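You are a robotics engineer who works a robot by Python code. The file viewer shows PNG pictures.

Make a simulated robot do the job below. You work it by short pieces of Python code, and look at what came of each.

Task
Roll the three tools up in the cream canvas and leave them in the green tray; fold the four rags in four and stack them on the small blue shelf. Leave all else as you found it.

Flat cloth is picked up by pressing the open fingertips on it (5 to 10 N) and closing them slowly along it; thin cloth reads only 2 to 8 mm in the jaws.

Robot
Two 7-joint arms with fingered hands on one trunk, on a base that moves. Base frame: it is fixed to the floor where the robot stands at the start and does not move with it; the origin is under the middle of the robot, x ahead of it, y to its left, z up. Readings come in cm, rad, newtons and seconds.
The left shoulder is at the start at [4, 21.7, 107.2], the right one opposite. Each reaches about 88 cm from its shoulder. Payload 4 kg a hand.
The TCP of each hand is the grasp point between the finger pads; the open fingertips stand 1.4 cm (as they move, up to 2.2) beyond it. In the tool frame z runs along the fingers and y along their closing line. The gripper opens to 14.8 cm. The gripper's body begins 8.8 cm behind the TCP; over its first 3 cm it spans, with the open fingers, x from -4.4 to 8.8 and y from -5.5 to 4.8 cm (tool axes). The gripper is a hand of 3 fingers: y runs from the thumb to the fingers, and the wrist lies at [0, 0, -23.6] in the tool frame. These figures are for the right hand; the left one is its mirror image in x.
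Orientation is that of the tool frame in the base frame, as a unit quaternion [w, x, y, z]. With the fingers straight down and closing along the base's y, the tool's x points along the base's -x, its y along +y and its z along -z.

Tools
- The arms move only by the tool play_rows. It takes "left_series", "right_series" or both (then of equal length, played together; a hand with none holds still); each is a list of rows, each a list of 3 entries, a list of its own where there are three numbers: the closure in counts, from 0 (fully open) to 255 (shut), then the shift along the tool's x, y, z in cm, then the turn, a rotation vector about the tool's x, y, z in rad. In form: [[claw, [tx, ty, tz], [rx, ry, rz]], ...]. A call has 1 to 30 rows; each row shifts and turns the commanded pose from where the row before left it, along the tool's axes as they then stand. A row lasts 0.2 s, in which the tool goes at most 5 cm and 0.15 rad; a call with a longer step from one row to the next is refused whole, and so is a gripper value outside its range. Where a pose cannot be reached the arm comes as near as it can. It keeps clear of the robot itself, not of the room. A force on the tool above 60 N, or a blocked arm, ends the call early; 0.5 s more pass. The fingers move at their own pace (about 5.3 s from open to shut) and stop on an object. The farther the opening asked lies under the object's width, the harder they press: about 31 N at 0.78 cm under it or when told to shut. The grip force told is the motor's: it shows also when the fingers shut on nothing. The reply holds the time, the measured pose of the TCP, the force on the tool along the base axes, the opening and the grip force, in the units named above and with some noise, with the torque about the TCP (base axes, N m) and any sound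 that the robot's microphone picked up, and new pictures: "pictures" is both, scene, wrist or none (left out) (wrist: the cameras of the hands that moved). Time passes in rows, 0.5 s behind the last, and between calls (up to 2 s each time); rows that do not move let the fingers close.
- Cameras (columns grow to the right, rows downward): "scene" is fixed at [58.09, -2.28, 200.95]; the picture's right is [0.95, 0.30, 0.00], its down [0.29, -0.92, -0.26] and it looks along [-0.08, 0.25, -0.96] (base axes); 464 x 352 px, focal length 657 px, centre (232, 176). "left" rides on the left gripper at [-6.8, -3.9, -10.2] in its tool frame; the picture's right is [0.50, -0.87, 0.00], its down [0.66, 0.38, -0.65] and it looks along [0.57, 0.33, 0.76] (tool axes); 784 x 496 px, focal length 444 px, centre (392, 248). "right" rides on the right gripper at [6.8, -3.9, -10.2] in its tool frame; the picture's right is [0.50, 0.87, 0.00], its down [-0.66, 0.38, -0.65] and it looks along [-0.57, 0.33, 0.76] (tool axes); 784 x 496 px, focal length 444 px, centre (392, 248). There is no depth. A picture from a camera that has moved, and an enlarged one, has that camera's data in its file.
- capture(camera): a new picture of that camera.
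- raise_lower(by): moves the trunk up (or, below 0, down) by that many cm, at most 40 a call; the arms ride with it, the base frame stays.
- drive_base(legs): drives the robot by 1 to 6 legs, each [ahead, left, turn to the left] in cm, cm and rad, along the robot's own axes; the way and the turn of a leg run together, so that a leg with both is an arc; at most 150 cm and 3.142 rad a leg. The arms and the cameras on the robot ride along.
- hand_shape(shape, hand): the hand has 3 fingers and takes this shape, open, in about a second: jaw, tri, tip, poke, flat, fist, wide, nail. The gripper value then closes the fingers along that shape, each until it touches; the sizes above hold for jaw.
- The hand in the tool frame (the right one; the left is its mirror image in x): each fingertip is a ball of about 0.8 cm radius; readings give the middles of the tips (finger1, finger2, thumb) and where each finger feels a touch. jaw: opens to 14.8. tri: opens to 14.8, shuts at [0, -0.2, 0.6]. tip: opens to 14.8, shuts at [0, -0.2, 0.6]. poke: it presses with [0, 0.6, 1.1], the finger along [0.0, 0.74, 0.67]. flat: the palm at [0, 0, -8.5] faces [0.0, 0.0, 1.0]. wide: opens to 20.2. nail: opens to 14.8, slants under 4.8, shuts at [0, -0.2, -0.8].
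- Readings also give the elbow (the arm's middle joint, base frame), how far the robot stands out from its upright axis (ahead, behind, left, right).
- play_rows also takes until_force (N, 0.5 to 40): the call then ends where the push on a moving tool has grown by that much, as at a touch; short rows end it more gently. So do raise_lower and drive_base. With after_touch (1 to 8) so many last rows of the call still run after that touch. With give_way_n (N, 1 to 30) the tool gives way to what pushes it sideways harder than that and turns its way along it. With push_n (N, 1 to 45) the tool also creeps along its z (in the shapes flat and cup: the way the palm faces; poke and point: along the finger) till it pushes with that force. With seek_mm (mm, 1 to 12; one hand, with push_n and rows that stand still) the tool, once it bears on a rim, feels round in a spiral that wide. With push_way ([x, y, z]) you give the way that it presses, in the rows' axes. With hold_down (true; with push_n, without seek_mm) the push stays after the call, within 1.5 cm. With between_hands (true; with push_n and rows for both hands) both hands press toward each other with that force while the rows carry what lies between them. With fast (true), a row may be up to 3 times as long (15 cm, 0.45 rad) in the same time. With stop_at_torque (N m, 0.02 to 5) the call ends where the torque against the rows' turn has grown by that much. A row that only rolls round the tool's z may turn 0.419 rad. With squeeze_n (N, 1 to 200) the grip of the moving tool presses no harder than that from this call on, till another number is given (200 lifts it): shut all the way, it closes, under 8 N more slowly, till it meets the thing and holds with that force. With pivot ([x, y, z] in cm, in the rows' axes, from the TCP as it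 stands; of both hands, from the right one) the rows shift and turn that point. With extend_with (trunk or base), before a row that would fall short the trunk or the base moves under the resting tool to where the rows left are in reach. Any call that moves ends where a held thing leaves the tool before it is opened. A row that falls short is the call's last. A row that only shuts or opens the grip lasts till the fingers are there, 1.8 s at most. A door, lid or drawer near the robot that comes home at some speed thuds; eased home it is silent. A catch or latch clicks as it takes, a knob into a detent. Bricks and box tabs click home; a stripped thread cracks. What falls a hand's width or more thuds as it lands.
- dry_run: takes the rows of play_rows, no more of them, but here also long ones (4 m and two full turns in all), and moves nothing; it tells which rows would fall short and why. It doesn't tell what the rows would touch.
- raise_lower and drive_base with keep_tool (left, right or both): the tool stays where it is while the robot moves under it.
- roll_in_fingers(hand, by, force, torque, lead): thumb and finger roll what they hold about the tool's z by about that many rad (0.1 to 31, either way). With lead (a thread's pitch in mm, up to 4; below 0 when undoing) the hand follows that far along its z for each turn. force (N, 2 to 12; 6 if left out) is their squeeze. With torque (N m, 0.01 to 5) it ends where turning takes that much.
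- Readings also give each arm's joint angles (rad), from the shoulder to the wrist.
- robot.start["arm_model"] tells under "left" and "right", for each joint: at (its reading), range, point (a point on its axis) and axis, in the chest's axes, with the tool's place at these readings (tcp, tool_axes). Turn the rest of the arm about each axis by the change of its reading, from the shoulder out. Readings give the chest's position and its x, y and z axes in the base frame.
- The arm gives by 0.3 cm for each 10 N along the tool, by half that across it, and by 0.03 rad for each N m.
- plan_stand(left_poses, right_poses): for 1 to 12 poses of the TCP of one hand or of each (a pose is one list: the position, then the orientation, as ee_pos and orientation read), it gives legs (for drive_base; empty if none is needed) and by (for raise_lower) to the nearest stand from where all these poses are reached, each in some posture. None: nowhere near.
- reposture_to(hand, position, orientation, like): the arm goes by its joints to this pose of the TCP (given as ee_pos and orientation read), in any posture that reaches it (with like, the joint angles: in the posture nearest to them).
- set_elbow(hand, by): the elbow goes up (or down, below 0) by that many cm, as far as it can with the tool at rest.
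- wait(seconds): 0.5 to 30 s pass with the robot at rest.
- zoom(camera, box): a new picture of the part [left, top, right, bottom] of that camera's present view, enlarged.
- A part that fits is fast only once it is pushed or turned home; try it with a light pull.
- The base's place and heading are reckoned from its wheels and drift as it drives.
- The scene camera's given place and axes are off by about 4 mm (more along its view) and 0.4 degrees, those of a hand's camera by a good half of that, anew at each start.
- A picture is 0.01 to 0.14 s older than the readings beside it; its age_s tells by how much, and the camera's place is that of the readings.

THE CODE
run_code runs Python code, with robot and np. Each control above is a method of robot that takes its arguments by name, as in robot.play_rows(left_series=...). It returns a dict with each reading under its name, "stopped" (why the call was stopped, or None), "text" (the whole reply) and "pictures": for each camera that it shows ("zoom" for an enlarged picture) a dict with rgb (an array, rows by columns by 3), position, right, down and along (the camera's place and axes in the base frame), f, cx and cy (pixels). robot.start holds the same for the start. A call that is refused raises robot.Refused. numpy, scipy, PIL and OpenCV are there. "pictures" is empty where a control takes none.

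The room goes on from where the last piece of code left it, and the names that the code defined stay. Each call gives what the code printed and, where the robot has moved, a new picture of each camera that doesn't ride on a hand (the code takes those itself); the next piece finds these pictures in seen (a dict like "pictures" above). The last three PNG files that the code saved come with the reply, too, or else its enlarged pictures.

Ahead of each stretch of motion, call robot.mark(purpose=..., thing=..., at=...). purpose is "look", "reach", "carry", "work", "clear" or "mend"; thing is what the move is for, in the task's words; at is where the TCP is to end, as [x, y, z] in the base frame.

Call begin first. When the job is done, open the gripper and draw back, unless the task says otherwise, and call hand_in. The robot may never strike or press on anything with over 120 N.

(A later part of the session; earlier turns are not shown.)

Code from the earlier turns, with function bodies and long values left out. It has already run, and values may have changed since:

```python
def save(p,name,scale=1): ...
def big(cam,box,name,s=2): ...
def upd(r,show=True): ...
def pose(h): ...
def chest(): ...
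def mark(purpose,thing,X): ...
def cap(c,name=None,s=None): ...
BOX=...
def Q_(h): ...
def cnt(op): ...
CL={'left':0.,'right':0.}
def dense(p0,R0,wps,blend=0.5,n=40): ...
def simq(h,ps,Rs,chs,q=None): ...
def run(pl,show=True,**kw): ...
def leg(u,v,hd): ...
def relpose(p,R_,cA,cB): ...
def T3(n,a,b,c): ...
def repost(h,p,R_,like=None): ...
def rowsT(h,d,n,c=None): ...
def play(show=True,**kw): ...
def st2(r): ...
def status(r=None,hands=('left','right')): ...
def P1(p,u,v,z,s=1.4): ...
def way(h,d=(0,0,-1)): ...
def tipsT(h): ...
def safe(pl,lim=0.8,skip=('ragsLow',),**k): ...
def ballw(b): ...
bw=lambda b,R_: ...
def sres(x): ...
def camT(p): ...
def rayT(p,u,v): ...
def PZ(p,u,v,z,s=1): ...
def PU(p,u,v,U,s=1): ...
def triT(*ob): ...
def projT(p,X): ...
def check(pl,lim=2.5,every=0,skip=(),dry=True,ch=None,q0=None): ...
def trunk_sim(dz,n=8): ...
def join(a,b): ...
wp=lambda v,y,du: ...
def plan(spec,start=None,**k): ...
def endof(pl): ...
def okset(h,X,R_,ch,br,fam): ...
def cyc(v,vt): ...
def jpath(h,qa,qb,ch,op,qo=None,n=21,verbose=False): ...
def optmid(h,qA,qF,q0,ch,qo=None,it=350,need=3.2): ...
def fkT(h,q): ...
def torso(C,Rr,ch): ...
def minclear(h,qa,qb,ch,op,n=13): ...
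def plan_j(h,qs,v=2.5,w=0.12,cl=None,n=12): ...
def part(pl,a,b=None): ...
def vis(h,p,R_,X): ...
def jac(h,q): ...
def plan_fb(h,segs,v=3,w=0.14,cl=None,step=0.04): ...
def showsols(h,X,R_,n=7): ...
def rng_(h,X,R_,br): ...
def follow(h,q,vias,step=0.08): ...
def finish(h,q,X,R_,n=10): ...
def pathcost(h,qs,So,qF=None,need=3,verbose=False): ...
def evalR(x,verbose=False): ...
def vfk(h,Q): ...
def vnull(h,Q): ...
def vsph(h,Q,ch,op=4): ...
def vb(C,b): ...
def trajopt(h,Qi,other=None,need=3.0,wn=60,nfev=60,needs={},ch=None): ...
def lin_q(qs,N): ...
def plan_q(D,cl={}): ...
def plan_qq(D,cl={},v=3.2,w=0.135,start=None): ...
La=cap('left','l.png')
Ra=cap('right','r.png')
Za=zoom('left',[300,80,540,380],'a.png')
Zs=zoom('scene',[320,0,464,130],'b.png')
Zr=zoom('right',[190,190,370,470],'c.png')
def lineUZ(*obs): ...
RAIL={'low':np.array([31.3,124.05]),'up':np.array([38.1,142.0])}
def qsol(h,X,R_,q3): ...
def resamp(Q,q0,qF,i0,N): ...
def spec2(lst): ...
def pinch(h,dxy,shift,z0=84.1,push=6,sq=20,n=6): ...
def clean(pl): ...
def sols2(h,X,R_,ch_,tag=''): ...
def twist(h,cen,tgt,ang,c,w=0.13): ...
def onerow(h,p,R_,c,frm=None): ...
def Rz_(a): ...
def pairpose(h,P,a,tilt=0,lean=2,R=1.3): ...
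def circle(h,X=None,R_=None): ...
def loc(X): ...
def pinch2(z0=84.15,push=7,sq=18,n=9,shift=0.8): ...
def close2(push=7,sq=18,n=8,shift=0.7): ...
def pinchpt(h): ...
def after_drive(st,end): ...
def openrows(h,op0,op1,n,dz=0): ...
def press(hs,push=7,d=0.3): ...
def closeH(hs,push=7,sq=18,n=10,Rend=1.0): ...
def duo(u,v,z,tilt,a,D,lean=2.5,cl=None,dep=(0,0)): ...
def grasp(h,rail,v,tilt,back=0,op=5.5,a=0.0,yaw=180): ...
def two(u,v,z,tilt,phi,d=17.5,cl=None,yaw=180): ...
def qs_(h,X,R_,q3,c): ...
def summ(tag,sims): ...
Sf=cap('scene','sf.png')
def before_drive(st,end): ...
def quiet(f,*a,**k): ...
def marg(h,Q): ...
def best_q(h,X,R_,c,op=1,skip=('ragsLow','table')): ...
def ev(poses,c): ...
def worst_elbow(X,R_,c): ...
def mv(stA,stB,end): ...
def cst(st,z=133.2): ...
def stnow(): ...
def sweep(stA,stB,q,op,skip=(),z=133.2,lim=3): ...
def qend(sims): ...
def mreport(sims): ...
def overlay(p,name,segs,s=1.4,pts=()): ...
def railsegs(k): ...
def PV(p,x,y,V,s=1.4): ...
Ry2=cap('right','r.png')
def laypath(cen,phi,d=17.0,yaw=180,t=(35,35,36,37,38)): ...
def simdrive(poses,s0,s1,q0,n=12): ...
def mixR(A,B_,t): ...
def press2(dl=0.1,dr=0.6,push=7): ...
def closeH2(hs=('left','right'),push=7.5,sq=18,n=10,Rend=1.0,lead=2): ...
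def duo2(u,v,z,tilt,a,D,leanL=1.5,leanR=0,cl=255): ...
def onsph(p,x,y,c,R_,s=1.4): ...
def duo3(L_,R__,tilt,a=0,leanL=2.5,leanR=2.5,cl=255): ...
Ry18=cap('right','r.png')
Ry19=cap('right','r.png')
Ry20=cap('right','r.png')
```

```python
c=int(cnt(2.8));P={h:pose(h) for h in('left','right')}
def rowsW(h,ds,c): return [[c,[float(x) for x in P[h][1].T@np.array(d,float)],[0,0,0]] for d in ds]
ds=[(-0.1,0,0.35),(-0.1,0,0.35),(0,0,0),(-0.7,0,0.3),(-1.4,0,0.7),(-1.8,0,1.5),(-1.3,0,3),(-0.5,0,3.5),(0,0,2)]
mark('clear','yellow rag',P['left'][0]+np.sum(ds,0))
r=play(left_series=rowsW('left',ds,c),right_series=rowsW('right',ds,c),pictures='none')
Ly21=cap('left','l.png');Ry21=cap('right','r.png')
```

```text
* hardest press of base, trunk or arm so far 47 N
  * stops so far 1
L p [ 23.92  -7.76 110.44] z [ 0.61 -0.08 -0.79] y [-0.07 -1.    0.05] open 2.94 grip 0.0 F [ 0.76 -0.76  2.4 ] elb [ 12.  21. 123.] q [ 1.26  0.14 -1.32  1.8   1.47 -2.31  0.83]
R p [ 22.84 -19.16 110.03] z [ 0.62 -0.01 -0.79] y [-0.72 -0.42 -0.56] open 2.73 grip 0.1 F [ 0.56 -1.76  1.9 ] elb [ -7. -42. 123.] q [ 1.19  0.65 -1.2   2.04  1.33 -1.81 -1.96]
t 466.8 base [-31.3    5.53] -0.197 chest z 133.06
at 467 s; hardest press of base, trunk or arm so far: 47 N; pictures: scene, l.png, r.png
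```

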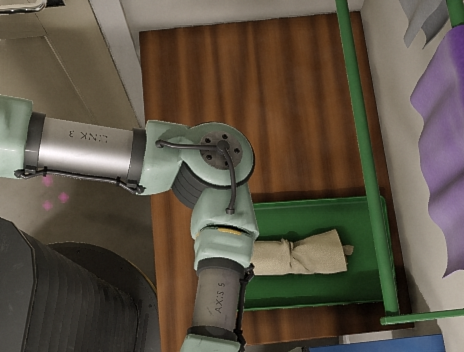

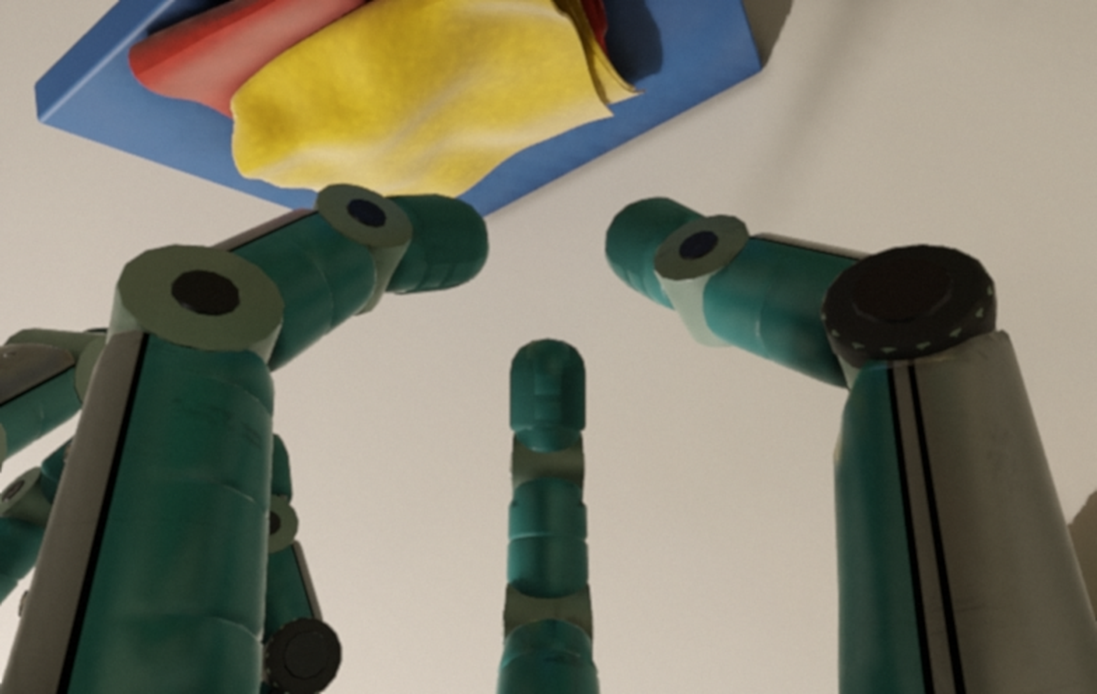

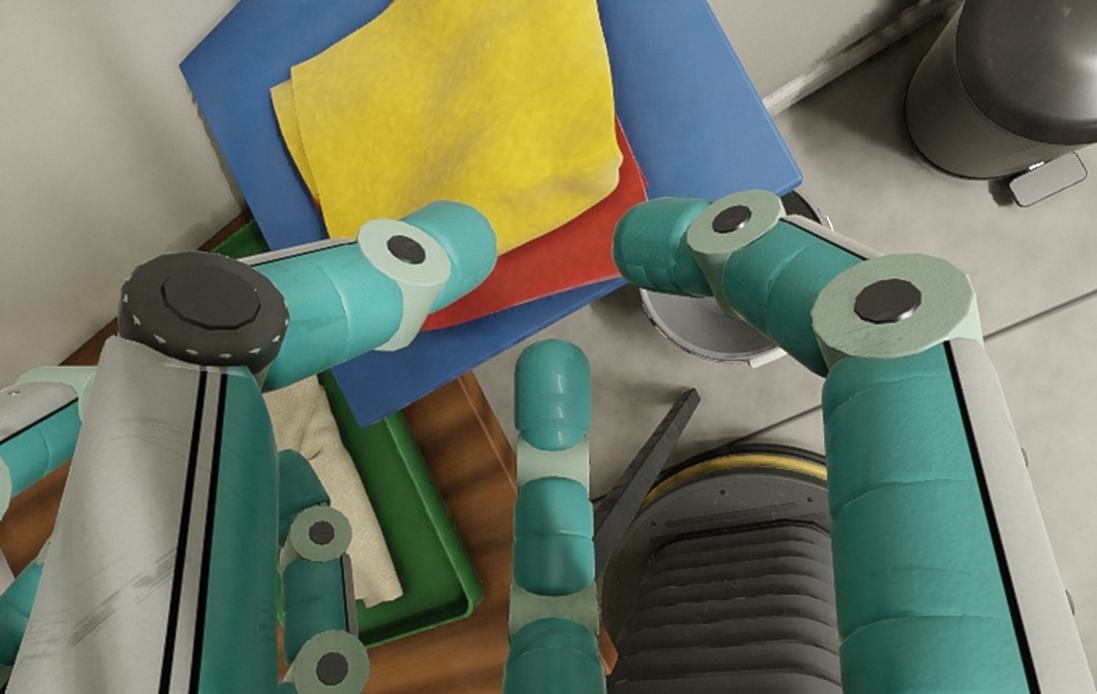

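```python
print('far-left top',triT((Ry21,292,68,1.4),(Ly21,612,114,1.4)),'far-left 2',triT((Ry21,272,88,1.4),(Ly21,643,93,1.4)),'front right',triT((Ry21,622,160,1.4),(Ly21,233,105,1.4)))
print([PZ(Ry21,x,y,97.5,1.4).round(1) for x,y in((395,0),(597,0),(497,255),(330,230))],'red corner',PZ(Ly21,130,55,97,1.4).round(1),'shelf',PZ(Ry21,180,67,95.7,1.4).round(1),PZ(Ry21,803,180,95.7,1.4).round(1),PZ(Ry21,358,425,95.7,1.4).round(1))
for n,p in(('La',La),('Zs',Zs),('Ra',Ra)): save(p,n+'.png',1.2 if p['rgb'].shape[1]>500 else 2);print(n,camT(p)[0].round(1))
```

```text
far-left top (array([40.4 , -8.44, 96.93]), [0.06, 0.06]) far-left 2 (array([40.57, -6.71, 96.63]), [0.05, 0.05]) front right (array([ 28.17, -20.02,  95.85]), [0.17, 0.17])
[array([ 39.1, -14.8,  97.5]), array([ 33.7, -22.2,  97.5]), array([ 27.3, -13.6,  97.5]), array([32.6, -6.6, 97.5])] red corner [ 23.3 -18.9  97. ] shelf [45.8 -1.4 95.7] [ 23.9 -25.6  95.7] [24.  -1.4 95.7]
La [  8.2  47.5 133.7]
Zs [ 12.6  -2.1 200.7]
Ra [ 15.4   2.1 101.6]
at 467 s; hardest press of base, trunk or arm so far: 47 N; pictures: La.png, Zs.png, Ra.png
```

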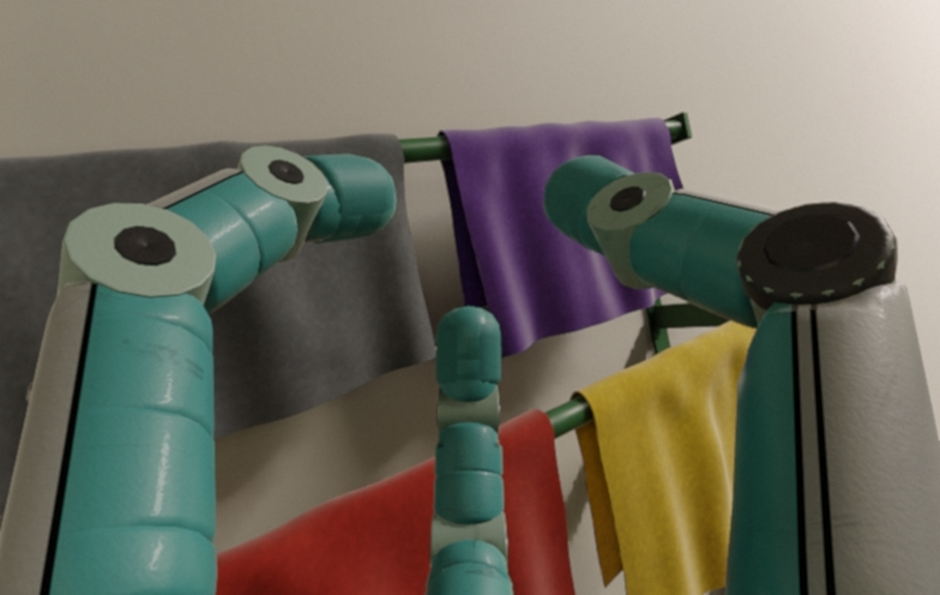

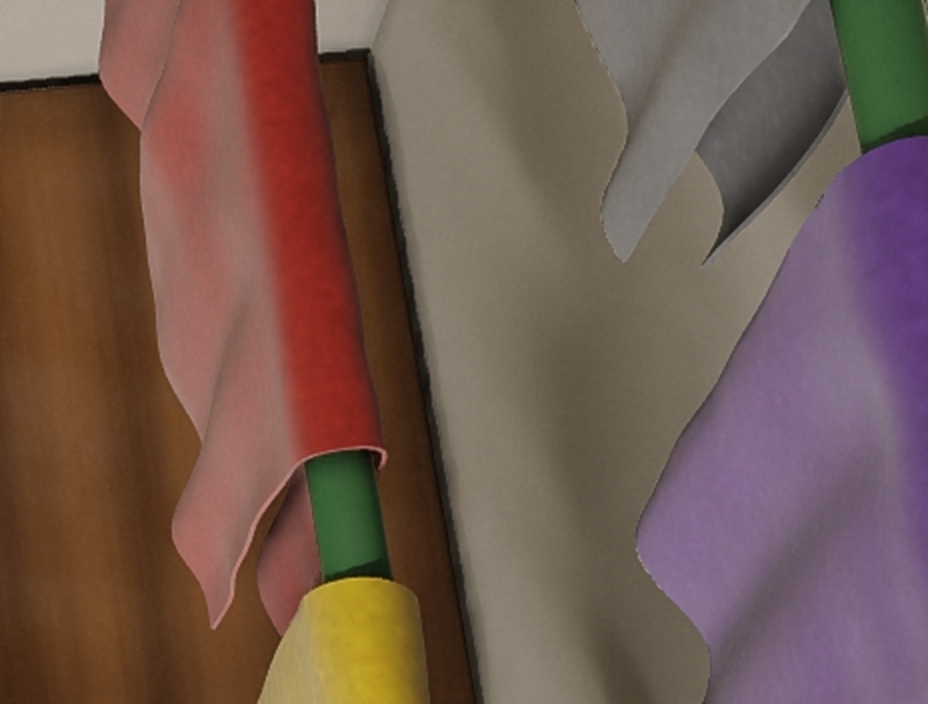

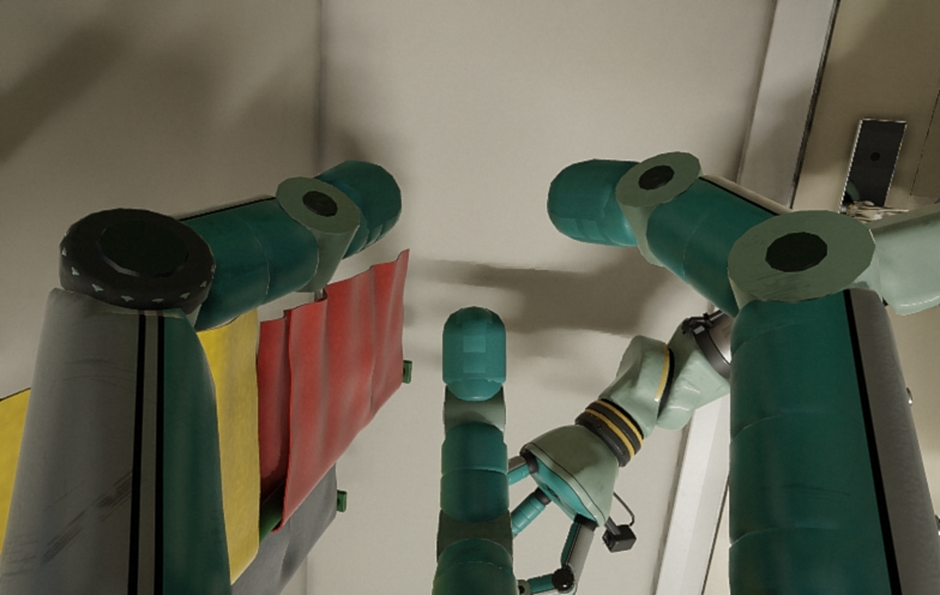

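```python
print('purple front right',triT((Ry2,260,18,1.4),(Sf,888,553,2),(La,662,298,1.2)))
print('purple front left',triT((La,503,357,1.2),(Zs,638,545,2)))
print('grey front right',triT((La,436,358,1.2),(Zs,625,261,2)))
for U in(38.5,39,39.5,40): print('grey back right',U,PU(Zs,703,265,U,2).round(1))
save(Za,'Za.png',1.2);save(Zr,'Zr.png',1.2);print(camT(Za)[0],camT(Zr)[0]);Zp=big('scene',[380,150,464,310],'Zp.png',2)
```

```text
purple front right (array([ 38.74,   5.17, 126.35]), [0.28, 1.68, 1.73])
purple front left (array([ 37.41,  26.24, 126.95]), [0.76, 0.76])
grey front right (array([ 37.33,  31.87, 128.67]), [0.22, 0.22])
grey back right 38.5 [ 38.5  30.9 129.8]
grey back right 39 [ 39.   31.5 128.4]
grey back right 39.5 [ 39.5  32.2 127. ]
grey back right 40 [ 40.   32.8 125.6]
[  8.2   47.51 133.7 ] [ 15.38   2.12 101.63]
at 467 s; hardest press of base, trunk or arm so far: 47 N; pictures: Za.png, Zr.png, Zp.png
```

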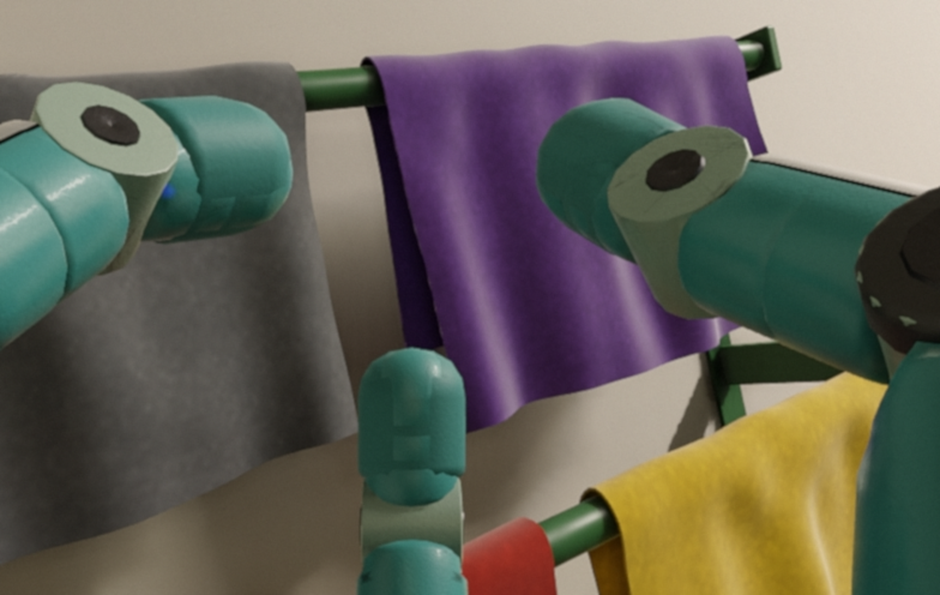

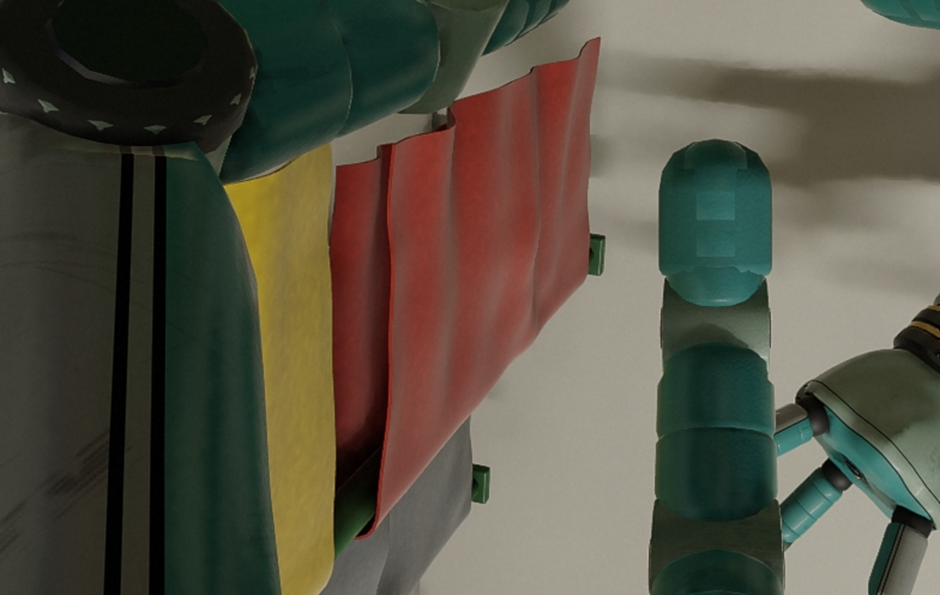

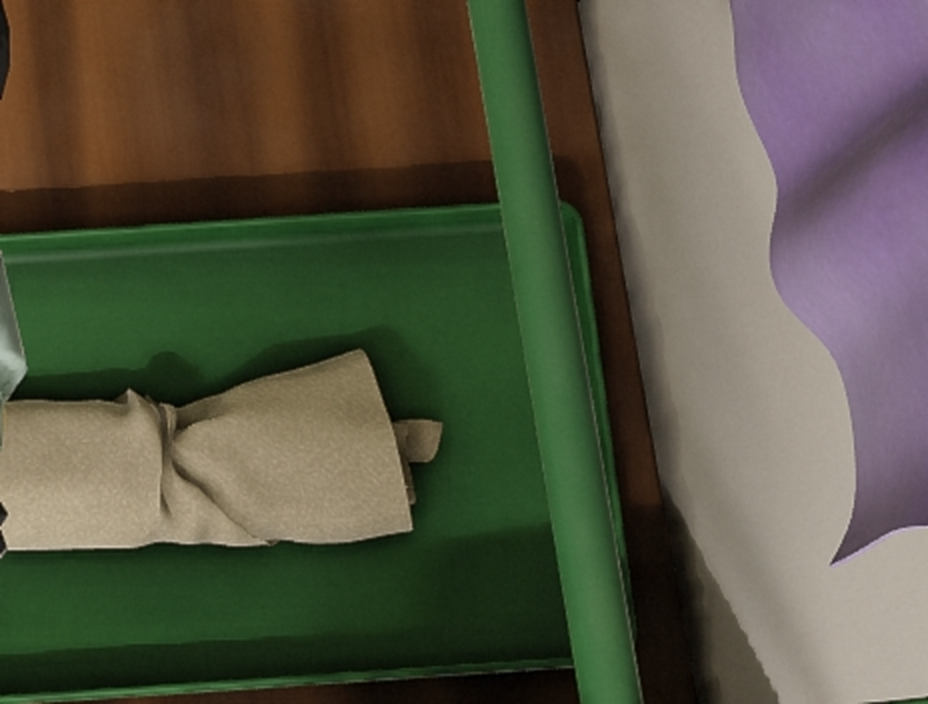

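```python
print('purple back hem?',PU(Za,440,347,39.0,1.2).round(1),PU(Za,405,345,39.0,1.2).round(1),'ends',PU(Za,365,60,38.1,1.2).round(1),PU(Za,735,42,38.1,1.2).round(1),'grey end',PU(Za,295,70,38.1,1.2).round(1))
BOX['stack']=([23.5,-22,95],[42,-5,98.5])
RAIL['up']=np.array([38.3,142.0])
stA=(-31.3,4,0.2);qn={h:Q_(h) for h in('left','right')}
sweep(stnow(),stA,qn,3,lim=4)
N=mv(stnow(),stA,{h:(*pose(h),CL[h]) for h in qn});print({h:N[h][0].round(1) for h in N})
tilt=52
E={'left':(*grasp('left','up',24.2,tilt,back=3.8,op=4,a=0.2),cnt(4.8)),'right':(*grasp('right','up',6.8,tilt,back=3.8,op=4,a=0.2),cnt(4.8))}
def wm(N,E,t,d): return {h:(N[h][0]*(1-t)+E[h][0]*t+np.array(d[h]),mixR(N[h][1],E[h][1],t),cnt(4.8)) for h in E}
Wm=wm(N,E,0.5,{'left':(-5,0,0),'right':(-7,0,0)})
p1=plan(spec2([Wm,E]),start=N);s1=check(p1,dry=False,ch=cst(stA),q0=qn,every=2);mreport(s1)
```

```text
purple back hem? [ 39.   26.4 130.9] [ 39.   28.1 131.4] ends [ 38.1  27.4 143. ] [ 38.1   3.1 142.7] grey end [ 38.1  30.6 142.8]
sweep {('right', 'bracket'): ('cam', 0.7, 1.0), ('right', 'railLow'): ('cam', 1.3, 1.0)}
{'left': array([ 24.8,  13.1, 110.4]), 'right': array([ 28.2,   2.2, 110. ])}
   0 [ 1.25  0.14 -1.31  1.78  1.44 -2.28  0.79] [  2.26  35.06 122.6 ] 0.0 {}
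   2 [ 1.32  0.17 -1.31  1.83  1.51 -2.33  0.66] [  2.64  36.19 125.12] 0.0 {}
   4 [ 1.4   0.21 -1.3   1.88  1.6  -2.37  0.45] [  2.76  37.72 128.27] 0.0 {}
   6 [ 1.47  0.25 -1.25  1.92  1.66 -2.4   0.2 ] [  2.51  39.19 130.89] 0.0 {'railLow': ('tip', 2.4)}
   8 [ 1.51  0.28 -1.16  1.91  1.68 -2.4  -0.13] [  2.16  40.23 132.56] 0.0 {}
   10 [ 1.53  0.28 -1.05  1.84  1.66 -2.38 -0.52] [  2.04  40.54 133.47] 0.0 {}
   12 [ 1.54  0.26 -0.92  1.71  1.6  -2.32 -0.98] [  2.26  39.99 134.37] 0.0 {'ragsUp': ('tip', 2.3)}
   14 [ 1.59  0.23 -0.81  1.54  1.54 -2.23 -1.44] [  2.54  39.02 136.2 ] 0.0 {'ragsUp': ('tip', -0.5)}
   16 [ 1.64  0.2  -0.75  1.38  1.5  -2.15 -1.8 ] [  2.64  38.08 138.34] 0.0 {'ragsUp': ('tip', 0.5)}
left 16 rows; end q [ 1.64  0.2  -0.75  1.38  1.5  -2.15 -1.8 ] elb [  2.64  38.08 138.34] maxerr 0.02 close: {'railLow': ('tip', 2.3, 5), 'ragsUp': ('tip', -0.5, 14)}
   0 [ 1.18  0.65 -1.2   2.01  1.32 -1.79 -1.98] [  9.36 -30.06 122.61] 0.01 {'bracket': ('cam', 0.3), 'railLow': ('cam', 0.9)}
   2 [ 1.25  0.63 -1.21  2.06  1.39 -1.9  -1.8 ] [ 10.2  -29.41 124.55] 0.0 {'bracket': ('cam', 1.4), 'railLow': ('cam', 1.9)}
   4 [ 1.36  0.6  -1.22  2.12  1.51 -2.04 -1.56] [ 11.3  -28.27 127.81] 0.0 {'railLow': ('tip', 1.2)}
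   6 [ 1.49  0.57 -1.25  2.14  1.64 -2.15 -1.33] [ 12.12 -26.96 131.88] 0.0 {'railLow': ('tip', 1.4)}
   8 [ 1.62  0.53 -1.28  2.1   1.74 -2.21 -1.17] [ 12.43 -25.58 136.01] 0.0 {}
   10 [ 1.72  0.48 -1.28  2.    1.8  -2.24 -1.1 ] [ 12.35 -24.09 139.43] 0.0 {}
   12 [ 1.8   0.43 -1.27  1.84  1.81 -2.26 -1.09] [ 12.17 -22.21 141.97] 0.0 {'ragsUp': ('tip', 2.1)}
   14 [ 1.85  0.36 -1.24  1.65  1.79 -2.27 -1.11] [ 11.86 -19.8  144.19] 0.0 {'ragsUp': ('tip', -0.5)}
   16 [ 1.89  0.29 -1.22  1.48  1.75 -2.27 -1.15] [ 11.47 -17.57 145.76] 0.0 {'ragsUp': ('tip', 0.5)}
right 16 rows; end q [ 1.89  0.29 -1.22  1.48  1.75 -2.27 -1.15] elb [ 11.47 -17.57 145.76] maxerr 0.01 close: {'bracket': ('cam', 0.3, 0), 'railLow': ('cam', 0.9, 0), 'ragsUp': ('tip', -0.5, 14)}
arm-arm (1.6, 'wrist', 'wrist', 2)
    left min margin 0.46 joint 6 row 7
    right min margin 0.37 joint 4 row 6
at 467 s; hardest press of base, trunk or arm so far: 47 N; pictures: none, as the robot has not moved
```

```python
E8={'left':(*grasp('left','up',24.3,tilt,back=8,op=4,a=0.2),cnt(4.8)),'right':(*grasp('right','up',6.4,tilt,back=8,op=4,a=0.2),cnt(4.8))}
B=mv(stA,stnow(),E8);print({h:B[h][0].round(1) for h in B})
N={h:(*pose(h),CL[h]) for h in qn}
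Wm=wm(N,B,0.5,{'left':(-5.5,0,0),'right':(-1,0,0)})
p1=plan(spec2([Wm,B]));s1=check(p1,dry=True,every=3,lim=3);mreport(s1)
sweep(stnow(),stA,qend(s1),4.8,lim=4)
for i in range(0,len(p1['right']['ps']),2): print(i,p1['right']['ps'][i].round(0),[vis('right',p1['right']['ps'][i],p1['right']['Rs'][i],X) for X in((40,-22,97),(28,-20,97),(40,-7,97))])
```

```text
{'left': array([ 34. ,   0.2, 146.9]), 'right': array([ 27. , -16.3, 146.9])}
   0 [ 1.26  0.14 -1.32  1.79  1.45 -2.29  0.8 ] [ 11.97  21.16 122.59] 0.01 {}
   3 [ 1.39  0.18 -1.32  1.88  1.61 -2.39  0.62] [ 13.19  22.18 127.33] 0.0 {}
   6 [ 1.52  0.22 -1.27  1.95  1.76 -2.46  0.32] [ 13.78  23.76 132.38] 0.0 {}
   9 [ 1.58  0.26 -1.12  1.93  1.83 -2.51 -0.15] [ 13.8   25.21 134.81] 0.0 {}
   12 [ 1.57  0.23 -0.86  1.78  1.79 -2.55 -0.78] [ 13.78  24.75 135.08] 0.0 {'ragsUp': ('tip', 2.8)}
   15 [ 1.6   0.14 -0.58  1.53  1.66 -2.54 -1.49] [ 13.46  22.13 136.94] 0.0 {'ragsUp': ('tip', 0.5), 'bracketUp': ('tip', 2.6)}
left 16 rows; end q [ 1.62  0.13 -0.54  1.47  1.63 -2.52 -1.62] elb [ 13.34  21.69 137.65] maxerr 0.01 close: {'ragsUp': ('tip', -0.3, 16), 'bracketUp': ('tip', 2.1, 14)}
   0 [ 1.19  0.64 -1.2   2.02  1.32 -1.8  -1.98] [ -6.87 -41.65 122.5 ] 0.01 {}
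   3 [ 1.31  0.61 -1.2   2.05  1.45 -1.94 -1.74] [ -5.08 -41.1  126.15] 0.0 {}
   6 [ 1.49  0.57 -1.21  2.03  1.6  -2.09 -1.48] [ -3.24 -39.97 131.56] 0.0 {}
   9 [ 1.68  0.51 -1.23  1.95  1.74 -2.19 -1.27] [ -2.13 -38.16 137.55] 0.0 {}
   12 [ 1.85  0.43 -1.26  1.8   1.85 -2.25 -1.13] [ -1.76 -35.54 143.29] 0.0 {}
   15 [ 1.99  0.33 -1.28  1.59  1.91 -2.3  -1.05] [ -1.91 -32.02 148.39] 0.0 {}
right 16 rows; end q [ 2.01  0.31 -1.28  1.54  1.91 -2.31 -1.04] elb [ -1.96 -31.32 149.16] maxerr 0.02 close: {}
dry: ['every row is in reach']
arm-arm (1.7, 'wrist', 'wrist', 0)
    left min margin 0.31 joint 6 row 13
    right min margin 0.46 joint 4 row 4
sweep {('left', 'ragsUp'): ('tip', 0.1, 0.0), ('left', 'bracketUp'): ('tip', 3.1, 0.0), ('right', 'ragsUp'): ('tip', 3.8, 0.75)}
0 [ 23. -19. 110.] [[525, -125], [621, 166], [277, 97]]
2 [ 23. -19. 114.] [[557, -57], [655, 186], [346, 147]]
4 [ 23. -19. 119.] [[597, 10], [699, 206], [424, 196]]
6 [ 24. -18. 124.] [[637, 59], [743, 220], [491, 233]]
8 [ 24. -18. 128.] [[678, 96], [789, 230], [554, 263]]
10 [ 25. -17. 133.] [[722, 124], [838, 237], [615, 286]]
12 [ 26. -17. 138.] [[768, 145], [891, 239], [677, 303]]
14 [ 26. -17. 143.] [[815, 157], [947, 234], [738, 313]]
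16 [ 27. -16. 147.] [[852, 161], [991, 227], [785, 317]]
at 467 s; hardest press of base, trunk or arm so far: 47 N; pictures: scene
```

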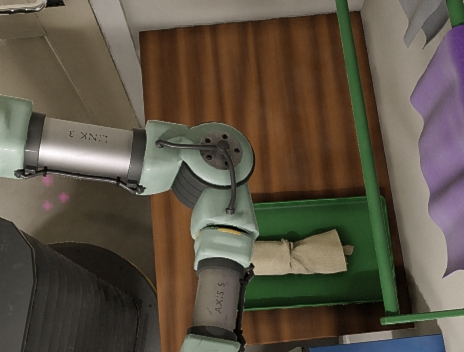

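```python
E8={'left':(*grasp('left','up',24.3,tilt,back=9.5,op=4,a=0.2),cnt(4.8)),'right':(*grasp('right','up',6.4,tilt,back=9.5,op=4,a=0.2),cnt(4.8))}
B=mv(stA,stnow(),E8)
Wm=wm(N,B,0.5,{'left':(-4.5,0,0),'right':(-0.5,0,0)})
p1=plan(spec2([Wm,B]));s1=check(p1,dry=False,lim=2.5);sweep(stnow(),stA,qend(s1),4.8,lim=3)
mark('reach','purple rag',E8['left'][0])
r=run(part(p1,0,5),show=False,pictures='none');RS2=cap('right','r.png')
r=run(part(p1,5),pictures='none')
if not r['stopped']:
    r=robot.drive_base(legs=[leg(*stA)]);upd(r)
Lp0=cap('left','l2.png');Rp0=cap('right','r2.png')
```

```text
left 16 rows; end q [ 1.65  0.14 -0.55  1.5   1.71 -2.58 -1.54] elb [ 13.28  22.16 138.45] maxerr 0.01 close: {'ragsUp': ('tip', 1.1, 16)}
right 16 rows; end q [ 2.05  0.32 -1.3   1.56  1.96 -2.32 -1.01] elb [ -2.61 -31.24 150.37] maxerr 0.02 close: {}
arm-arm (1.7, 'wrist', 'wrist', 0)
sweep {('left', 'ragsUp'): ('tip', 1.6, 0.0)}
  * hardest press of base, trunk or arm so far 47 N
  * stops so far 1
L p [ 33.01   0.7  147.78] z [ 0.73 -0.3  -0.62] y [-0.57  0.24 -0.79] open 4.84 grip 0.0 F [ 0.49 -1.4   4.4 ] elb [ 13.  25. 140.] q [ 1.71  0.21 -0.68  1.51  1.74 -2.44 -1.55]
R p [ 25.93 -15.62 147.85] z [ 0.73 -0.3  -0.61] y [-0.57  0.23 -0.79] open 4.65 grip 0.1 F [ 0.89 -2.01  1.5 ] elb [ -3. -31. 151.] q [ 2.08  0.32 -1.32  1.58  1.98 -2.31 -1.  ]
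t 471.7 base [-31.3    5.53] -0.197 chest z 133.09
  * hardest press of base, trunk or arm so far 47 N
  * stops so far 1
L p [ 29.99  24.13 147.77] z [ 0.79 -0.   -0.62] y [-0.62  0.   -0.79] open 4.84 grip 0.3 F [ 0.66 -0.5   4.4 ] elb [  2.  39. 140.] q [ 1.71  0.21 -0.68  1.51  1.74 -2.44 -1.55]
R p [ 29.67   6.28 147.87] z [ 0.79 -0.   -0.61] y [-0.61 -0.   -0.79] open 4.65 grip 0.0 F [ 1.44 -1.48  2.3 ] elb [  9. -19. 151.] q [ 2.08  0.33 -1.32  1.58  1.98 -2.31 -1.  ]
t 473.6 base [-31.32   3.9 ] 0.192 chest z 133.09
at 474 s; hardest press of base, trunk or arm so far: 47 N; pictures: scene, r.png, l2.png, r2.png
```

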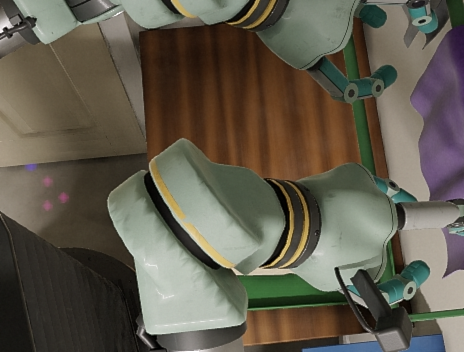

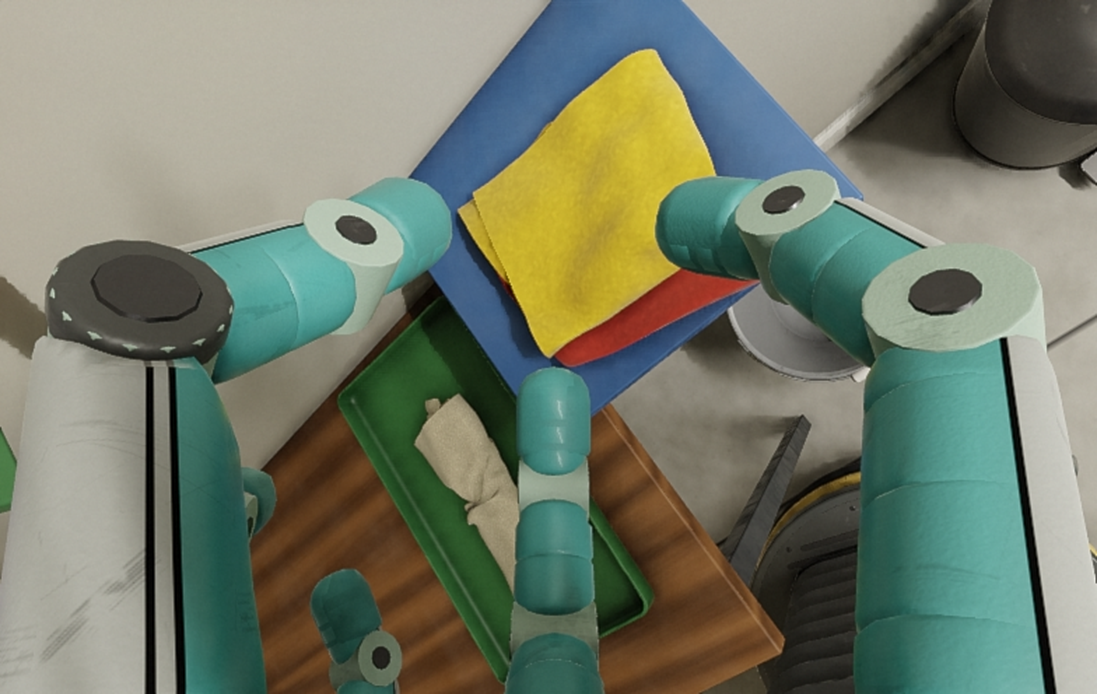

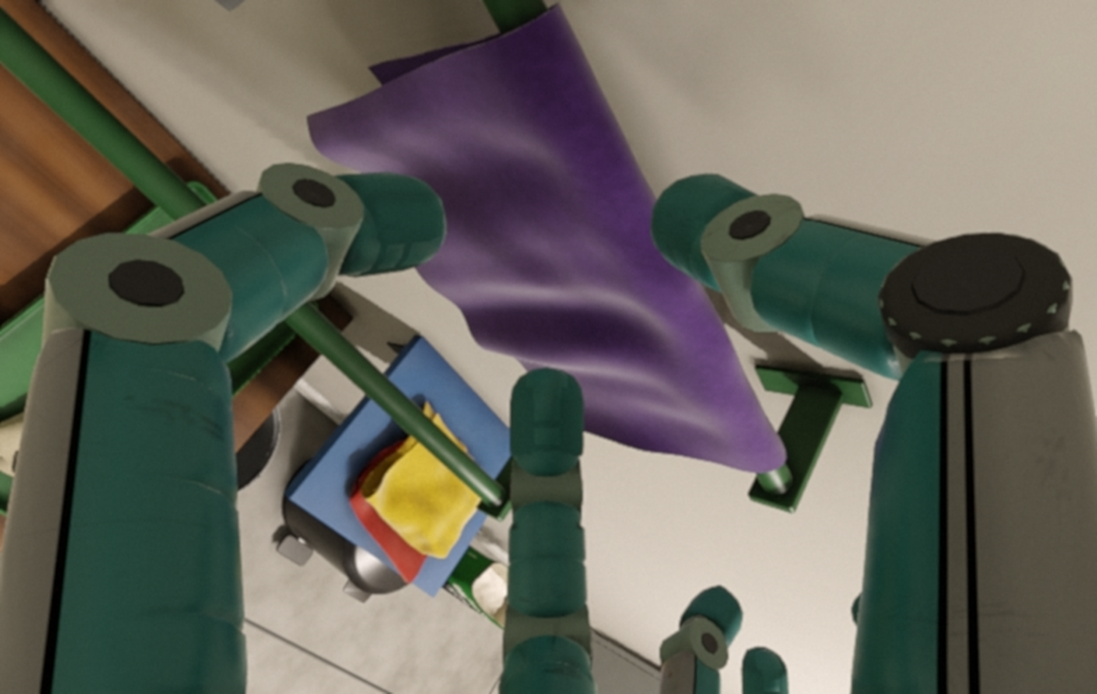

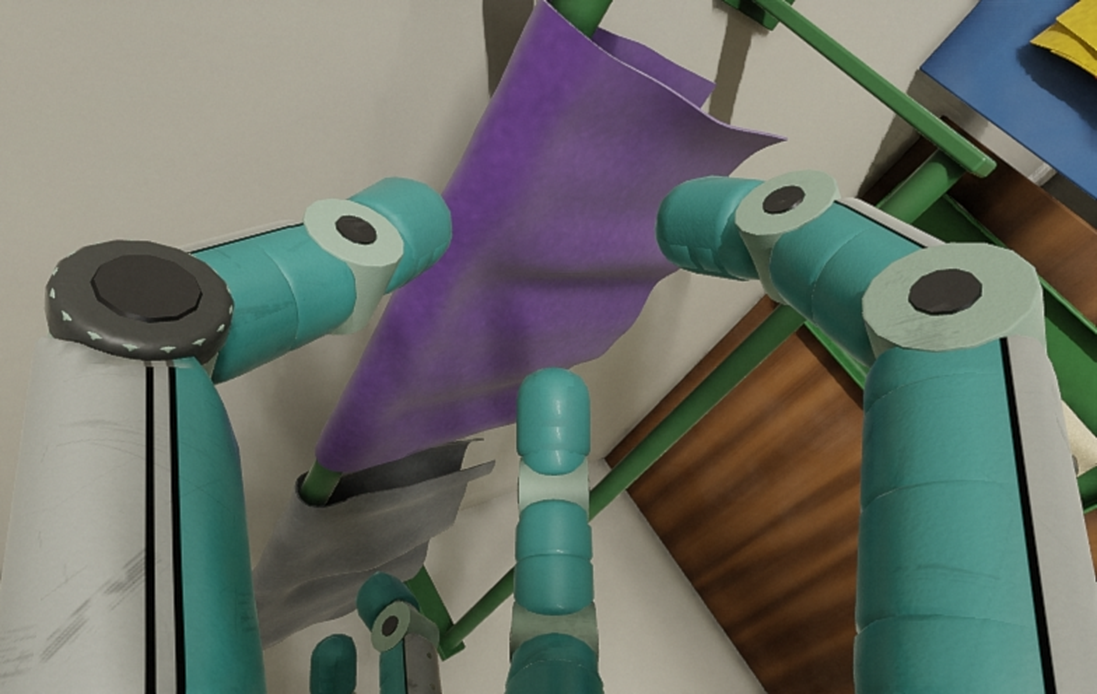

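```python
print('stack',[PZ(RS2,x,y,97,1.4).round(1) for x,y in((473,193),(458,210),(655,50),(715,170),(548,357),(757,282))])
print('left end',triT((Lp0,525,22,1.4),(Rp0,326,468,1.4)),'right end',triT((Lp0,768,462,1.4),(Rp0,570,18,1.4)))
E={'left':(*grasp('left','up',24.3,tilt,back=4.2,op=4,a=0.2),cnt(4.8)),'right':(*grasp('right','up',6.4,tilt,back=4.2,op=4,a=0.2),cnt(4.8))}
p2=plan({h:[E[h]] for h in E},v=2.2);r=run(p2,pictures='none')
Lp1=cap('left');Rp1=cap('right')
for p,n in((Lp1,'l.png'),(Rp1,'r.png')): overlay(p,n,railsegs('low')+railsegs('up'),pts=[([RAIL['up'][0],v,142],'cyan') for v in(3.4,6.4,24.3,27.3)])
```

```text
stack [array([40.3, -8.6, 97. ]), array([40.3, -6.9, 97. ]), array([ 37.8, -22.8,  97. ]), array([ 30.1, -21.1,  97. ]), array([28.4, -5.9, 97. ]), array([ 23.8, -18.9,  97. ])]
left end (array([ 38.2 ,  27.34, 142.56]), [0.01, 0.01]) right end (array([ 38.62,   3.22, 142.11]), [0.02, 0.02])
  * hardest press of base, trunk or arm so far 47 N
  * stops so far 1
L p [ 33.93  24.39 144.5 ] z [ 0.79 -0.   -0.62] y [-0.62  0.   -0.79] open 4.84 grip 0.0 F [-0.4 -0.7  5. ] elb [  3.  37. 137.] q [ 1.62  0.16 -0.64  1.42  1.51 -2.3  -1.75]
R p [ 33.94   6.41 144.48] z [ 0.79 -0.   -0.61] y [-0.61 -0.   -0.79] open 4.65 grip 0.1 F [ 1.27 -1.62  3.  ] elb [ 11. -19. 147.] q [ 1.95  0.32 -1.28  1.52  1.8  -2.24 -1.12]
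t 475.1 base [-31.32   3.89] 0.192 chest z 133.09
at 475 s; hardest press of base, trunk or arm so far: 47 N; pictures: scene, l.png, r.png
```

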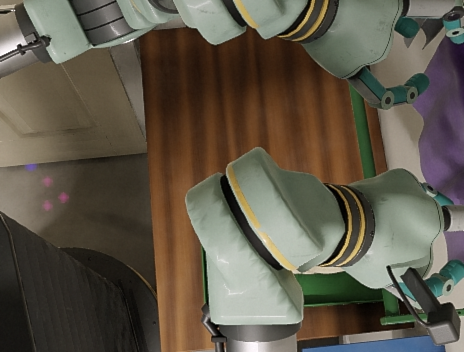

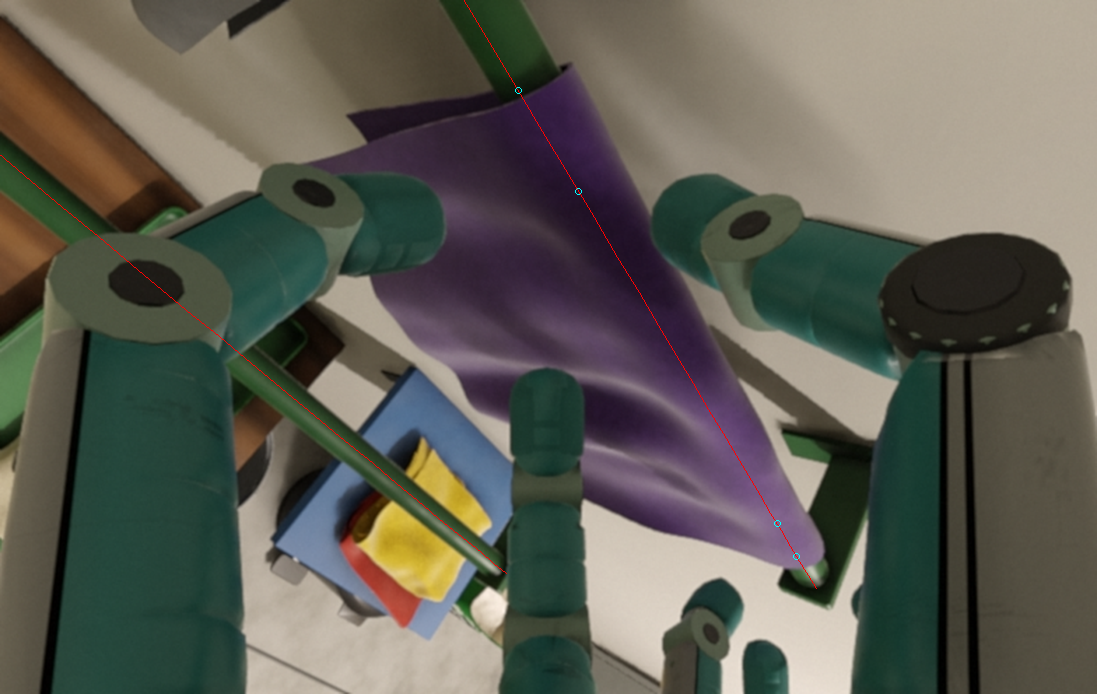

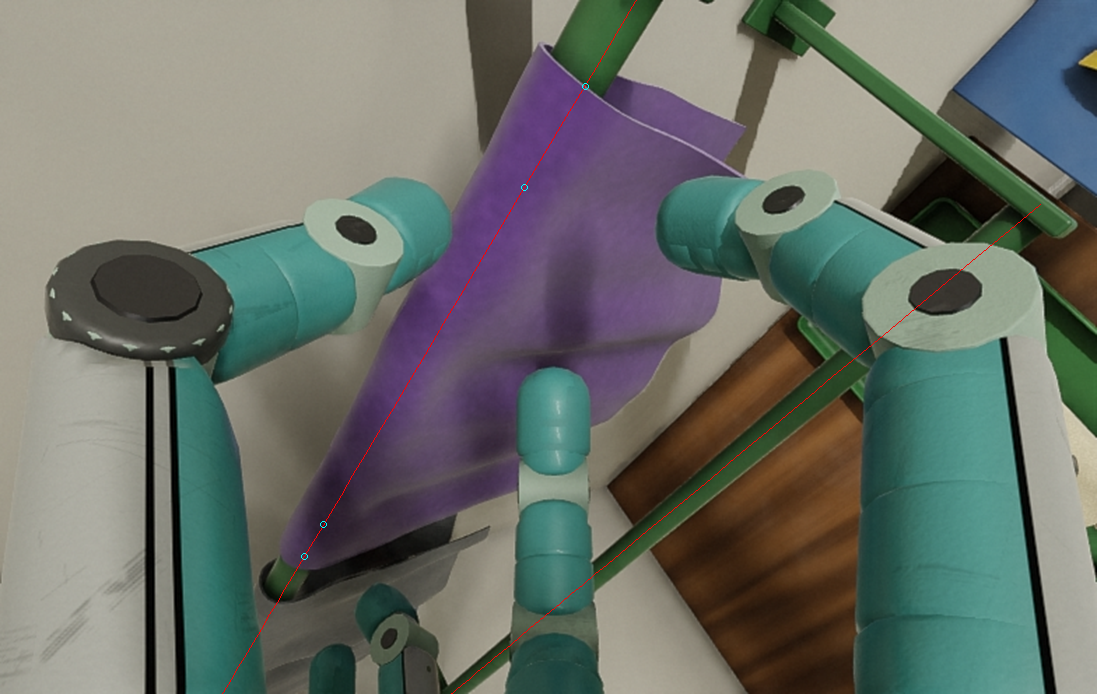

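```python
print('rail',lineUZ((Lp1,481,0,1.4),(Rp1,621.5,0,1.4),(Lp0,514,0,1.4),(Rp0,581,0,1.4),(Rp0,320,487,1.4),(Rp1,284,582,1.4)))
print('back left',triT((Lp0,368,68,1.4),(Lp1,347,115,1.4)),'back right',triT((Rp0,715,85,1.4),(Rp1,745,127,1.4)))
print('front right',triT((Rp0,786,139,1.4),(Ry2,260,18,1.4)),'front left',[PV(Lp0,307,117,V).round(1) for V in(26.5,27,27.5)])
print('grey front R',triT((Lp1,181,53,1.4),(Rp0,495,462,1.4),(Rp1,489,527,1.4)),'grey back R',triT((Lp1,230,38,1.4),(Rp0,483,439,1.4)))
print('rail end',triT((Lp0,777,487,1.4),(Lp1,812,578,1.4)))
```

```text
rail (array([ 38.59, 142.07]), array([ 0.05,  0.02,  0.07,  0.04, -0.14, -0.05]))
back left (array([ 40.17,  27.55, 130.47]), [0.02, 0.02]) back right (array([ 40.46,   3.89, 129.83]), [0.01, 0.01])
front right (array([ 36.95,   3.98, 127.51]), [0.04, 0.04]) front left [array([ 40.8,  26.5, 120.7]), array([ 39. ,  27. , 124.7]), array([ 37.2,  27.5, 128.7])]
grey front R (array([ 37.71,  32.18, 128.31]), [0.01, 0.02, 0.03]) grey back R (array([ 39.44,  31.67, 128.55]), [0.05, 0.05])
rail end (array([ 38.31,   1.24, 142.11]), [0.02, 0.02])
at 475 s; hardest press of base, trunk or arm so far: 47 N; pictures: none, as the robot has not moved
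```

```python
RAIL['up']=np.array([38.55,142.08])
for tl in(34,38):
    G={'left':(*grasp('left','up',24.4,tl,back=0,op=4,a=0.2),cnt(4.0)),'right':(*grasp('right','up',6.3,tl,back=0,op=4,a=0.2),cnt(4.0))}
    G0={'left':(*grasp('left','up',24.4,tl+2,back=2.2,op=4,a=0.2),cnt(4.0)),'right':(*grasp('right','up',6.3,tl+2,back=2.2,op=4,a=0.2),cnt(4.0))}
    p2=plan(spec2([G0,G]),v=1.5);s2=check(p2,skip=('ragsUp',),lim=3);mreport(s2)
DP=17.6
W=[two(31,15.3,143,42,0,DP,255),two(24,15.3,139,45,0,DP,255),two(20.5,15.5,128,44,6,DP,255),two(18.5,16,117,40,22,DP,255),two(16.5,17,108.5,36,45,DP,255)]
p3=plan(spec2(W),v=3.2,start=G);s3=check(p3,skip=('ragsUp',),every=2,dry=False,q0=qend(s2));mreport(s3)
for i in range(0,len(p3['left']['ps']),2): print(i,worst_elbow(p3['left']['ps'][i],p3['left']['Rs'][i],chest()))
```

```text
left 5 rows; end q [ 1.81 -0.02 -0.64  0.7   1.48 -2.19 -2.09] elb [  3.46  30.28 144.28] maxerr 0.01 close: {}
right 5 rows; end q [ 1.94  0.17 -1.2   0.98  1.92 -2.24 -1.45] elb [ 10.88 -13.27 147.14] maxerr 0.01 close: {'bracketUp': ('tip', 2.3, 4)}
dry: ['every row is in reach']
arm-arm (6.6, 'wrist', 'wrist', 0)
    left min margin 0.38 joint 2 row 5
    right min margin 0.57 joint 2 row 5
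left 5 rows; end q [ 1.75  0.02 -0.64  0.88  1.48 -2.2  -2.02] elb [  3.89  31.99 141.91] maxerr 0.02 close: {}
right 5 rows; end q [ 1.92  0.21 -1.21  1.1   1.86 -2.21 -1.41] elb [ 11.27 -14.57 146.4 ] maxerr 0.01 close: {'bracketUp': ('tip', 2.3, 4)}
dry: ['every row is in reach']
arm-arm (6.6, 'wrist', 'wrist', 0)
    left min margin 0.42 joint 2 row 5
    right min margin 0.61 joint 2 row 5
   0 [ 1.75  0.02 -0.64  0.88  1.48 -2.2  -2.02] [  3.88  31.98 141.93] 0.0 {}
   2 [ 1.67  0.11 -0.63  1.23  1.71 -2.47 -1.68] [  3.75  35.27 139.18] 0.01 {}
   4 [ 1.64  0.27 -0.75  1.61  1.98 -2.58 -1.33] [  2.18  40.48 137.7 ] 0.01 {}
   6 [ 1.59  0.39 -0.85  1.9   2.05 -2.55 -1.13] [  0.39  44.41 136.  ] 0.0 {}
   8 [ 1.54  0.46 -0.95  2.08  2.02 -2.53 -0.96] [ -0.61  46.21 133.79] 0.0 {}
   10 [ 1.5   0.49 -1.09  2.21  1.98 -2.53 -0.75] [ -1.21  47.07 132.19] 0.0 {}
   12 [ 1.52  0.48 -1.31  2.28  1.97 -2.53 -0.44] [ -0.93  46.67 132.25] 0.0 {}
   14 [ 1.57  0.42 -1.56  2.3   1.99 -2.53 -0.09] [  0.36  44.66 133.05] 0.0 {}
   16 [ 1.6   0.31 -1.77  2.26  2.04 -2.47  0.27] [  2.25  41.   133.68] 0.0 {}
left 17 rows; end q [ 1.6   0.28 -1.81  2.24  2.05 -2.45  0.34] elb [  2.64  40.1  133.46] maxerr 0.01 close: {}
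   0 [ 1.92  0.21 -1.21  1.1   1.86 -2.21 -1.41] [ 11.27 -14.56 146.4 ] 0.0 {'bracketUp': ('tip', 2.3)}
   2 [ 1.96  0.28 -1.27  1.36  1.99 -2.28 -1.17] [ 10.84 -17.26 147.55] 0.0 {}
   4 [ 2.03  0.35 -1.37  1.67  2.1  -2.3  -0.89] [  9.93 -19.82 149.19] 0.0 {}
   6 [ 2.03  0.38 -1.44  1.91  2.11 -2.26 -0.7 ] [  9.81 -21.   149.14] 0.0 {}
   8 [ 1.94  0.41 -1.46  2.07  2.02 -2.23 -0.64] [ 11.09 -21.68 145.94] 0.0 {}
   10 [ 1.79  0.43 -1.46  2.17  1.88 -2.2  -0.66] [ 12.44 -22.38 141.04] 0.0 {}
   12 [ 1.58  0.48 -1.39  2.21  1.7  -2.14 -0.88] [ 13.02 -23.92 133.88] 0.0 {}
   14 [ 1.35  0.52 -1.29  2.18  1.5  -1.99 -1.25] [ 12.09 -25.46 126.77] 0.0 {}
   16 [ 1.18  0.54 -1.22  2.08  1.38 -1.74 -1.73] [ 10.49 -26.43 121.69] 0.0 {}
right 17 rows; end q [ 1.15  0.54 -1.21  2.04  1.37 -1.68 -1.85] elb [ 10.14 -26.52 120.79] maxerr 0.0 close: {'bracketUp': ('tip', 2.3, 0)}
arm-arm (5.8, 'wrist', 'wrist', 15)
    left min margin 0.21 joint 4 row 14
    right min margin 0.3 joint 4 row 12
0 {}
2 {}
4 {}
6 {'wallL': ('elbow', 6.4, -1.4)}
8 {'wallL': ('elbow', 5.5, -1.4)}
10 {'wallL': ('elbow', 5.7, -1.5)}
12 {'wallL': ('elbow', 7.4, -1.6)}
14 {}
16 {}
at 475 s; hardest press of base, trunk or arm so far: 47 N; pictures: scene
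```

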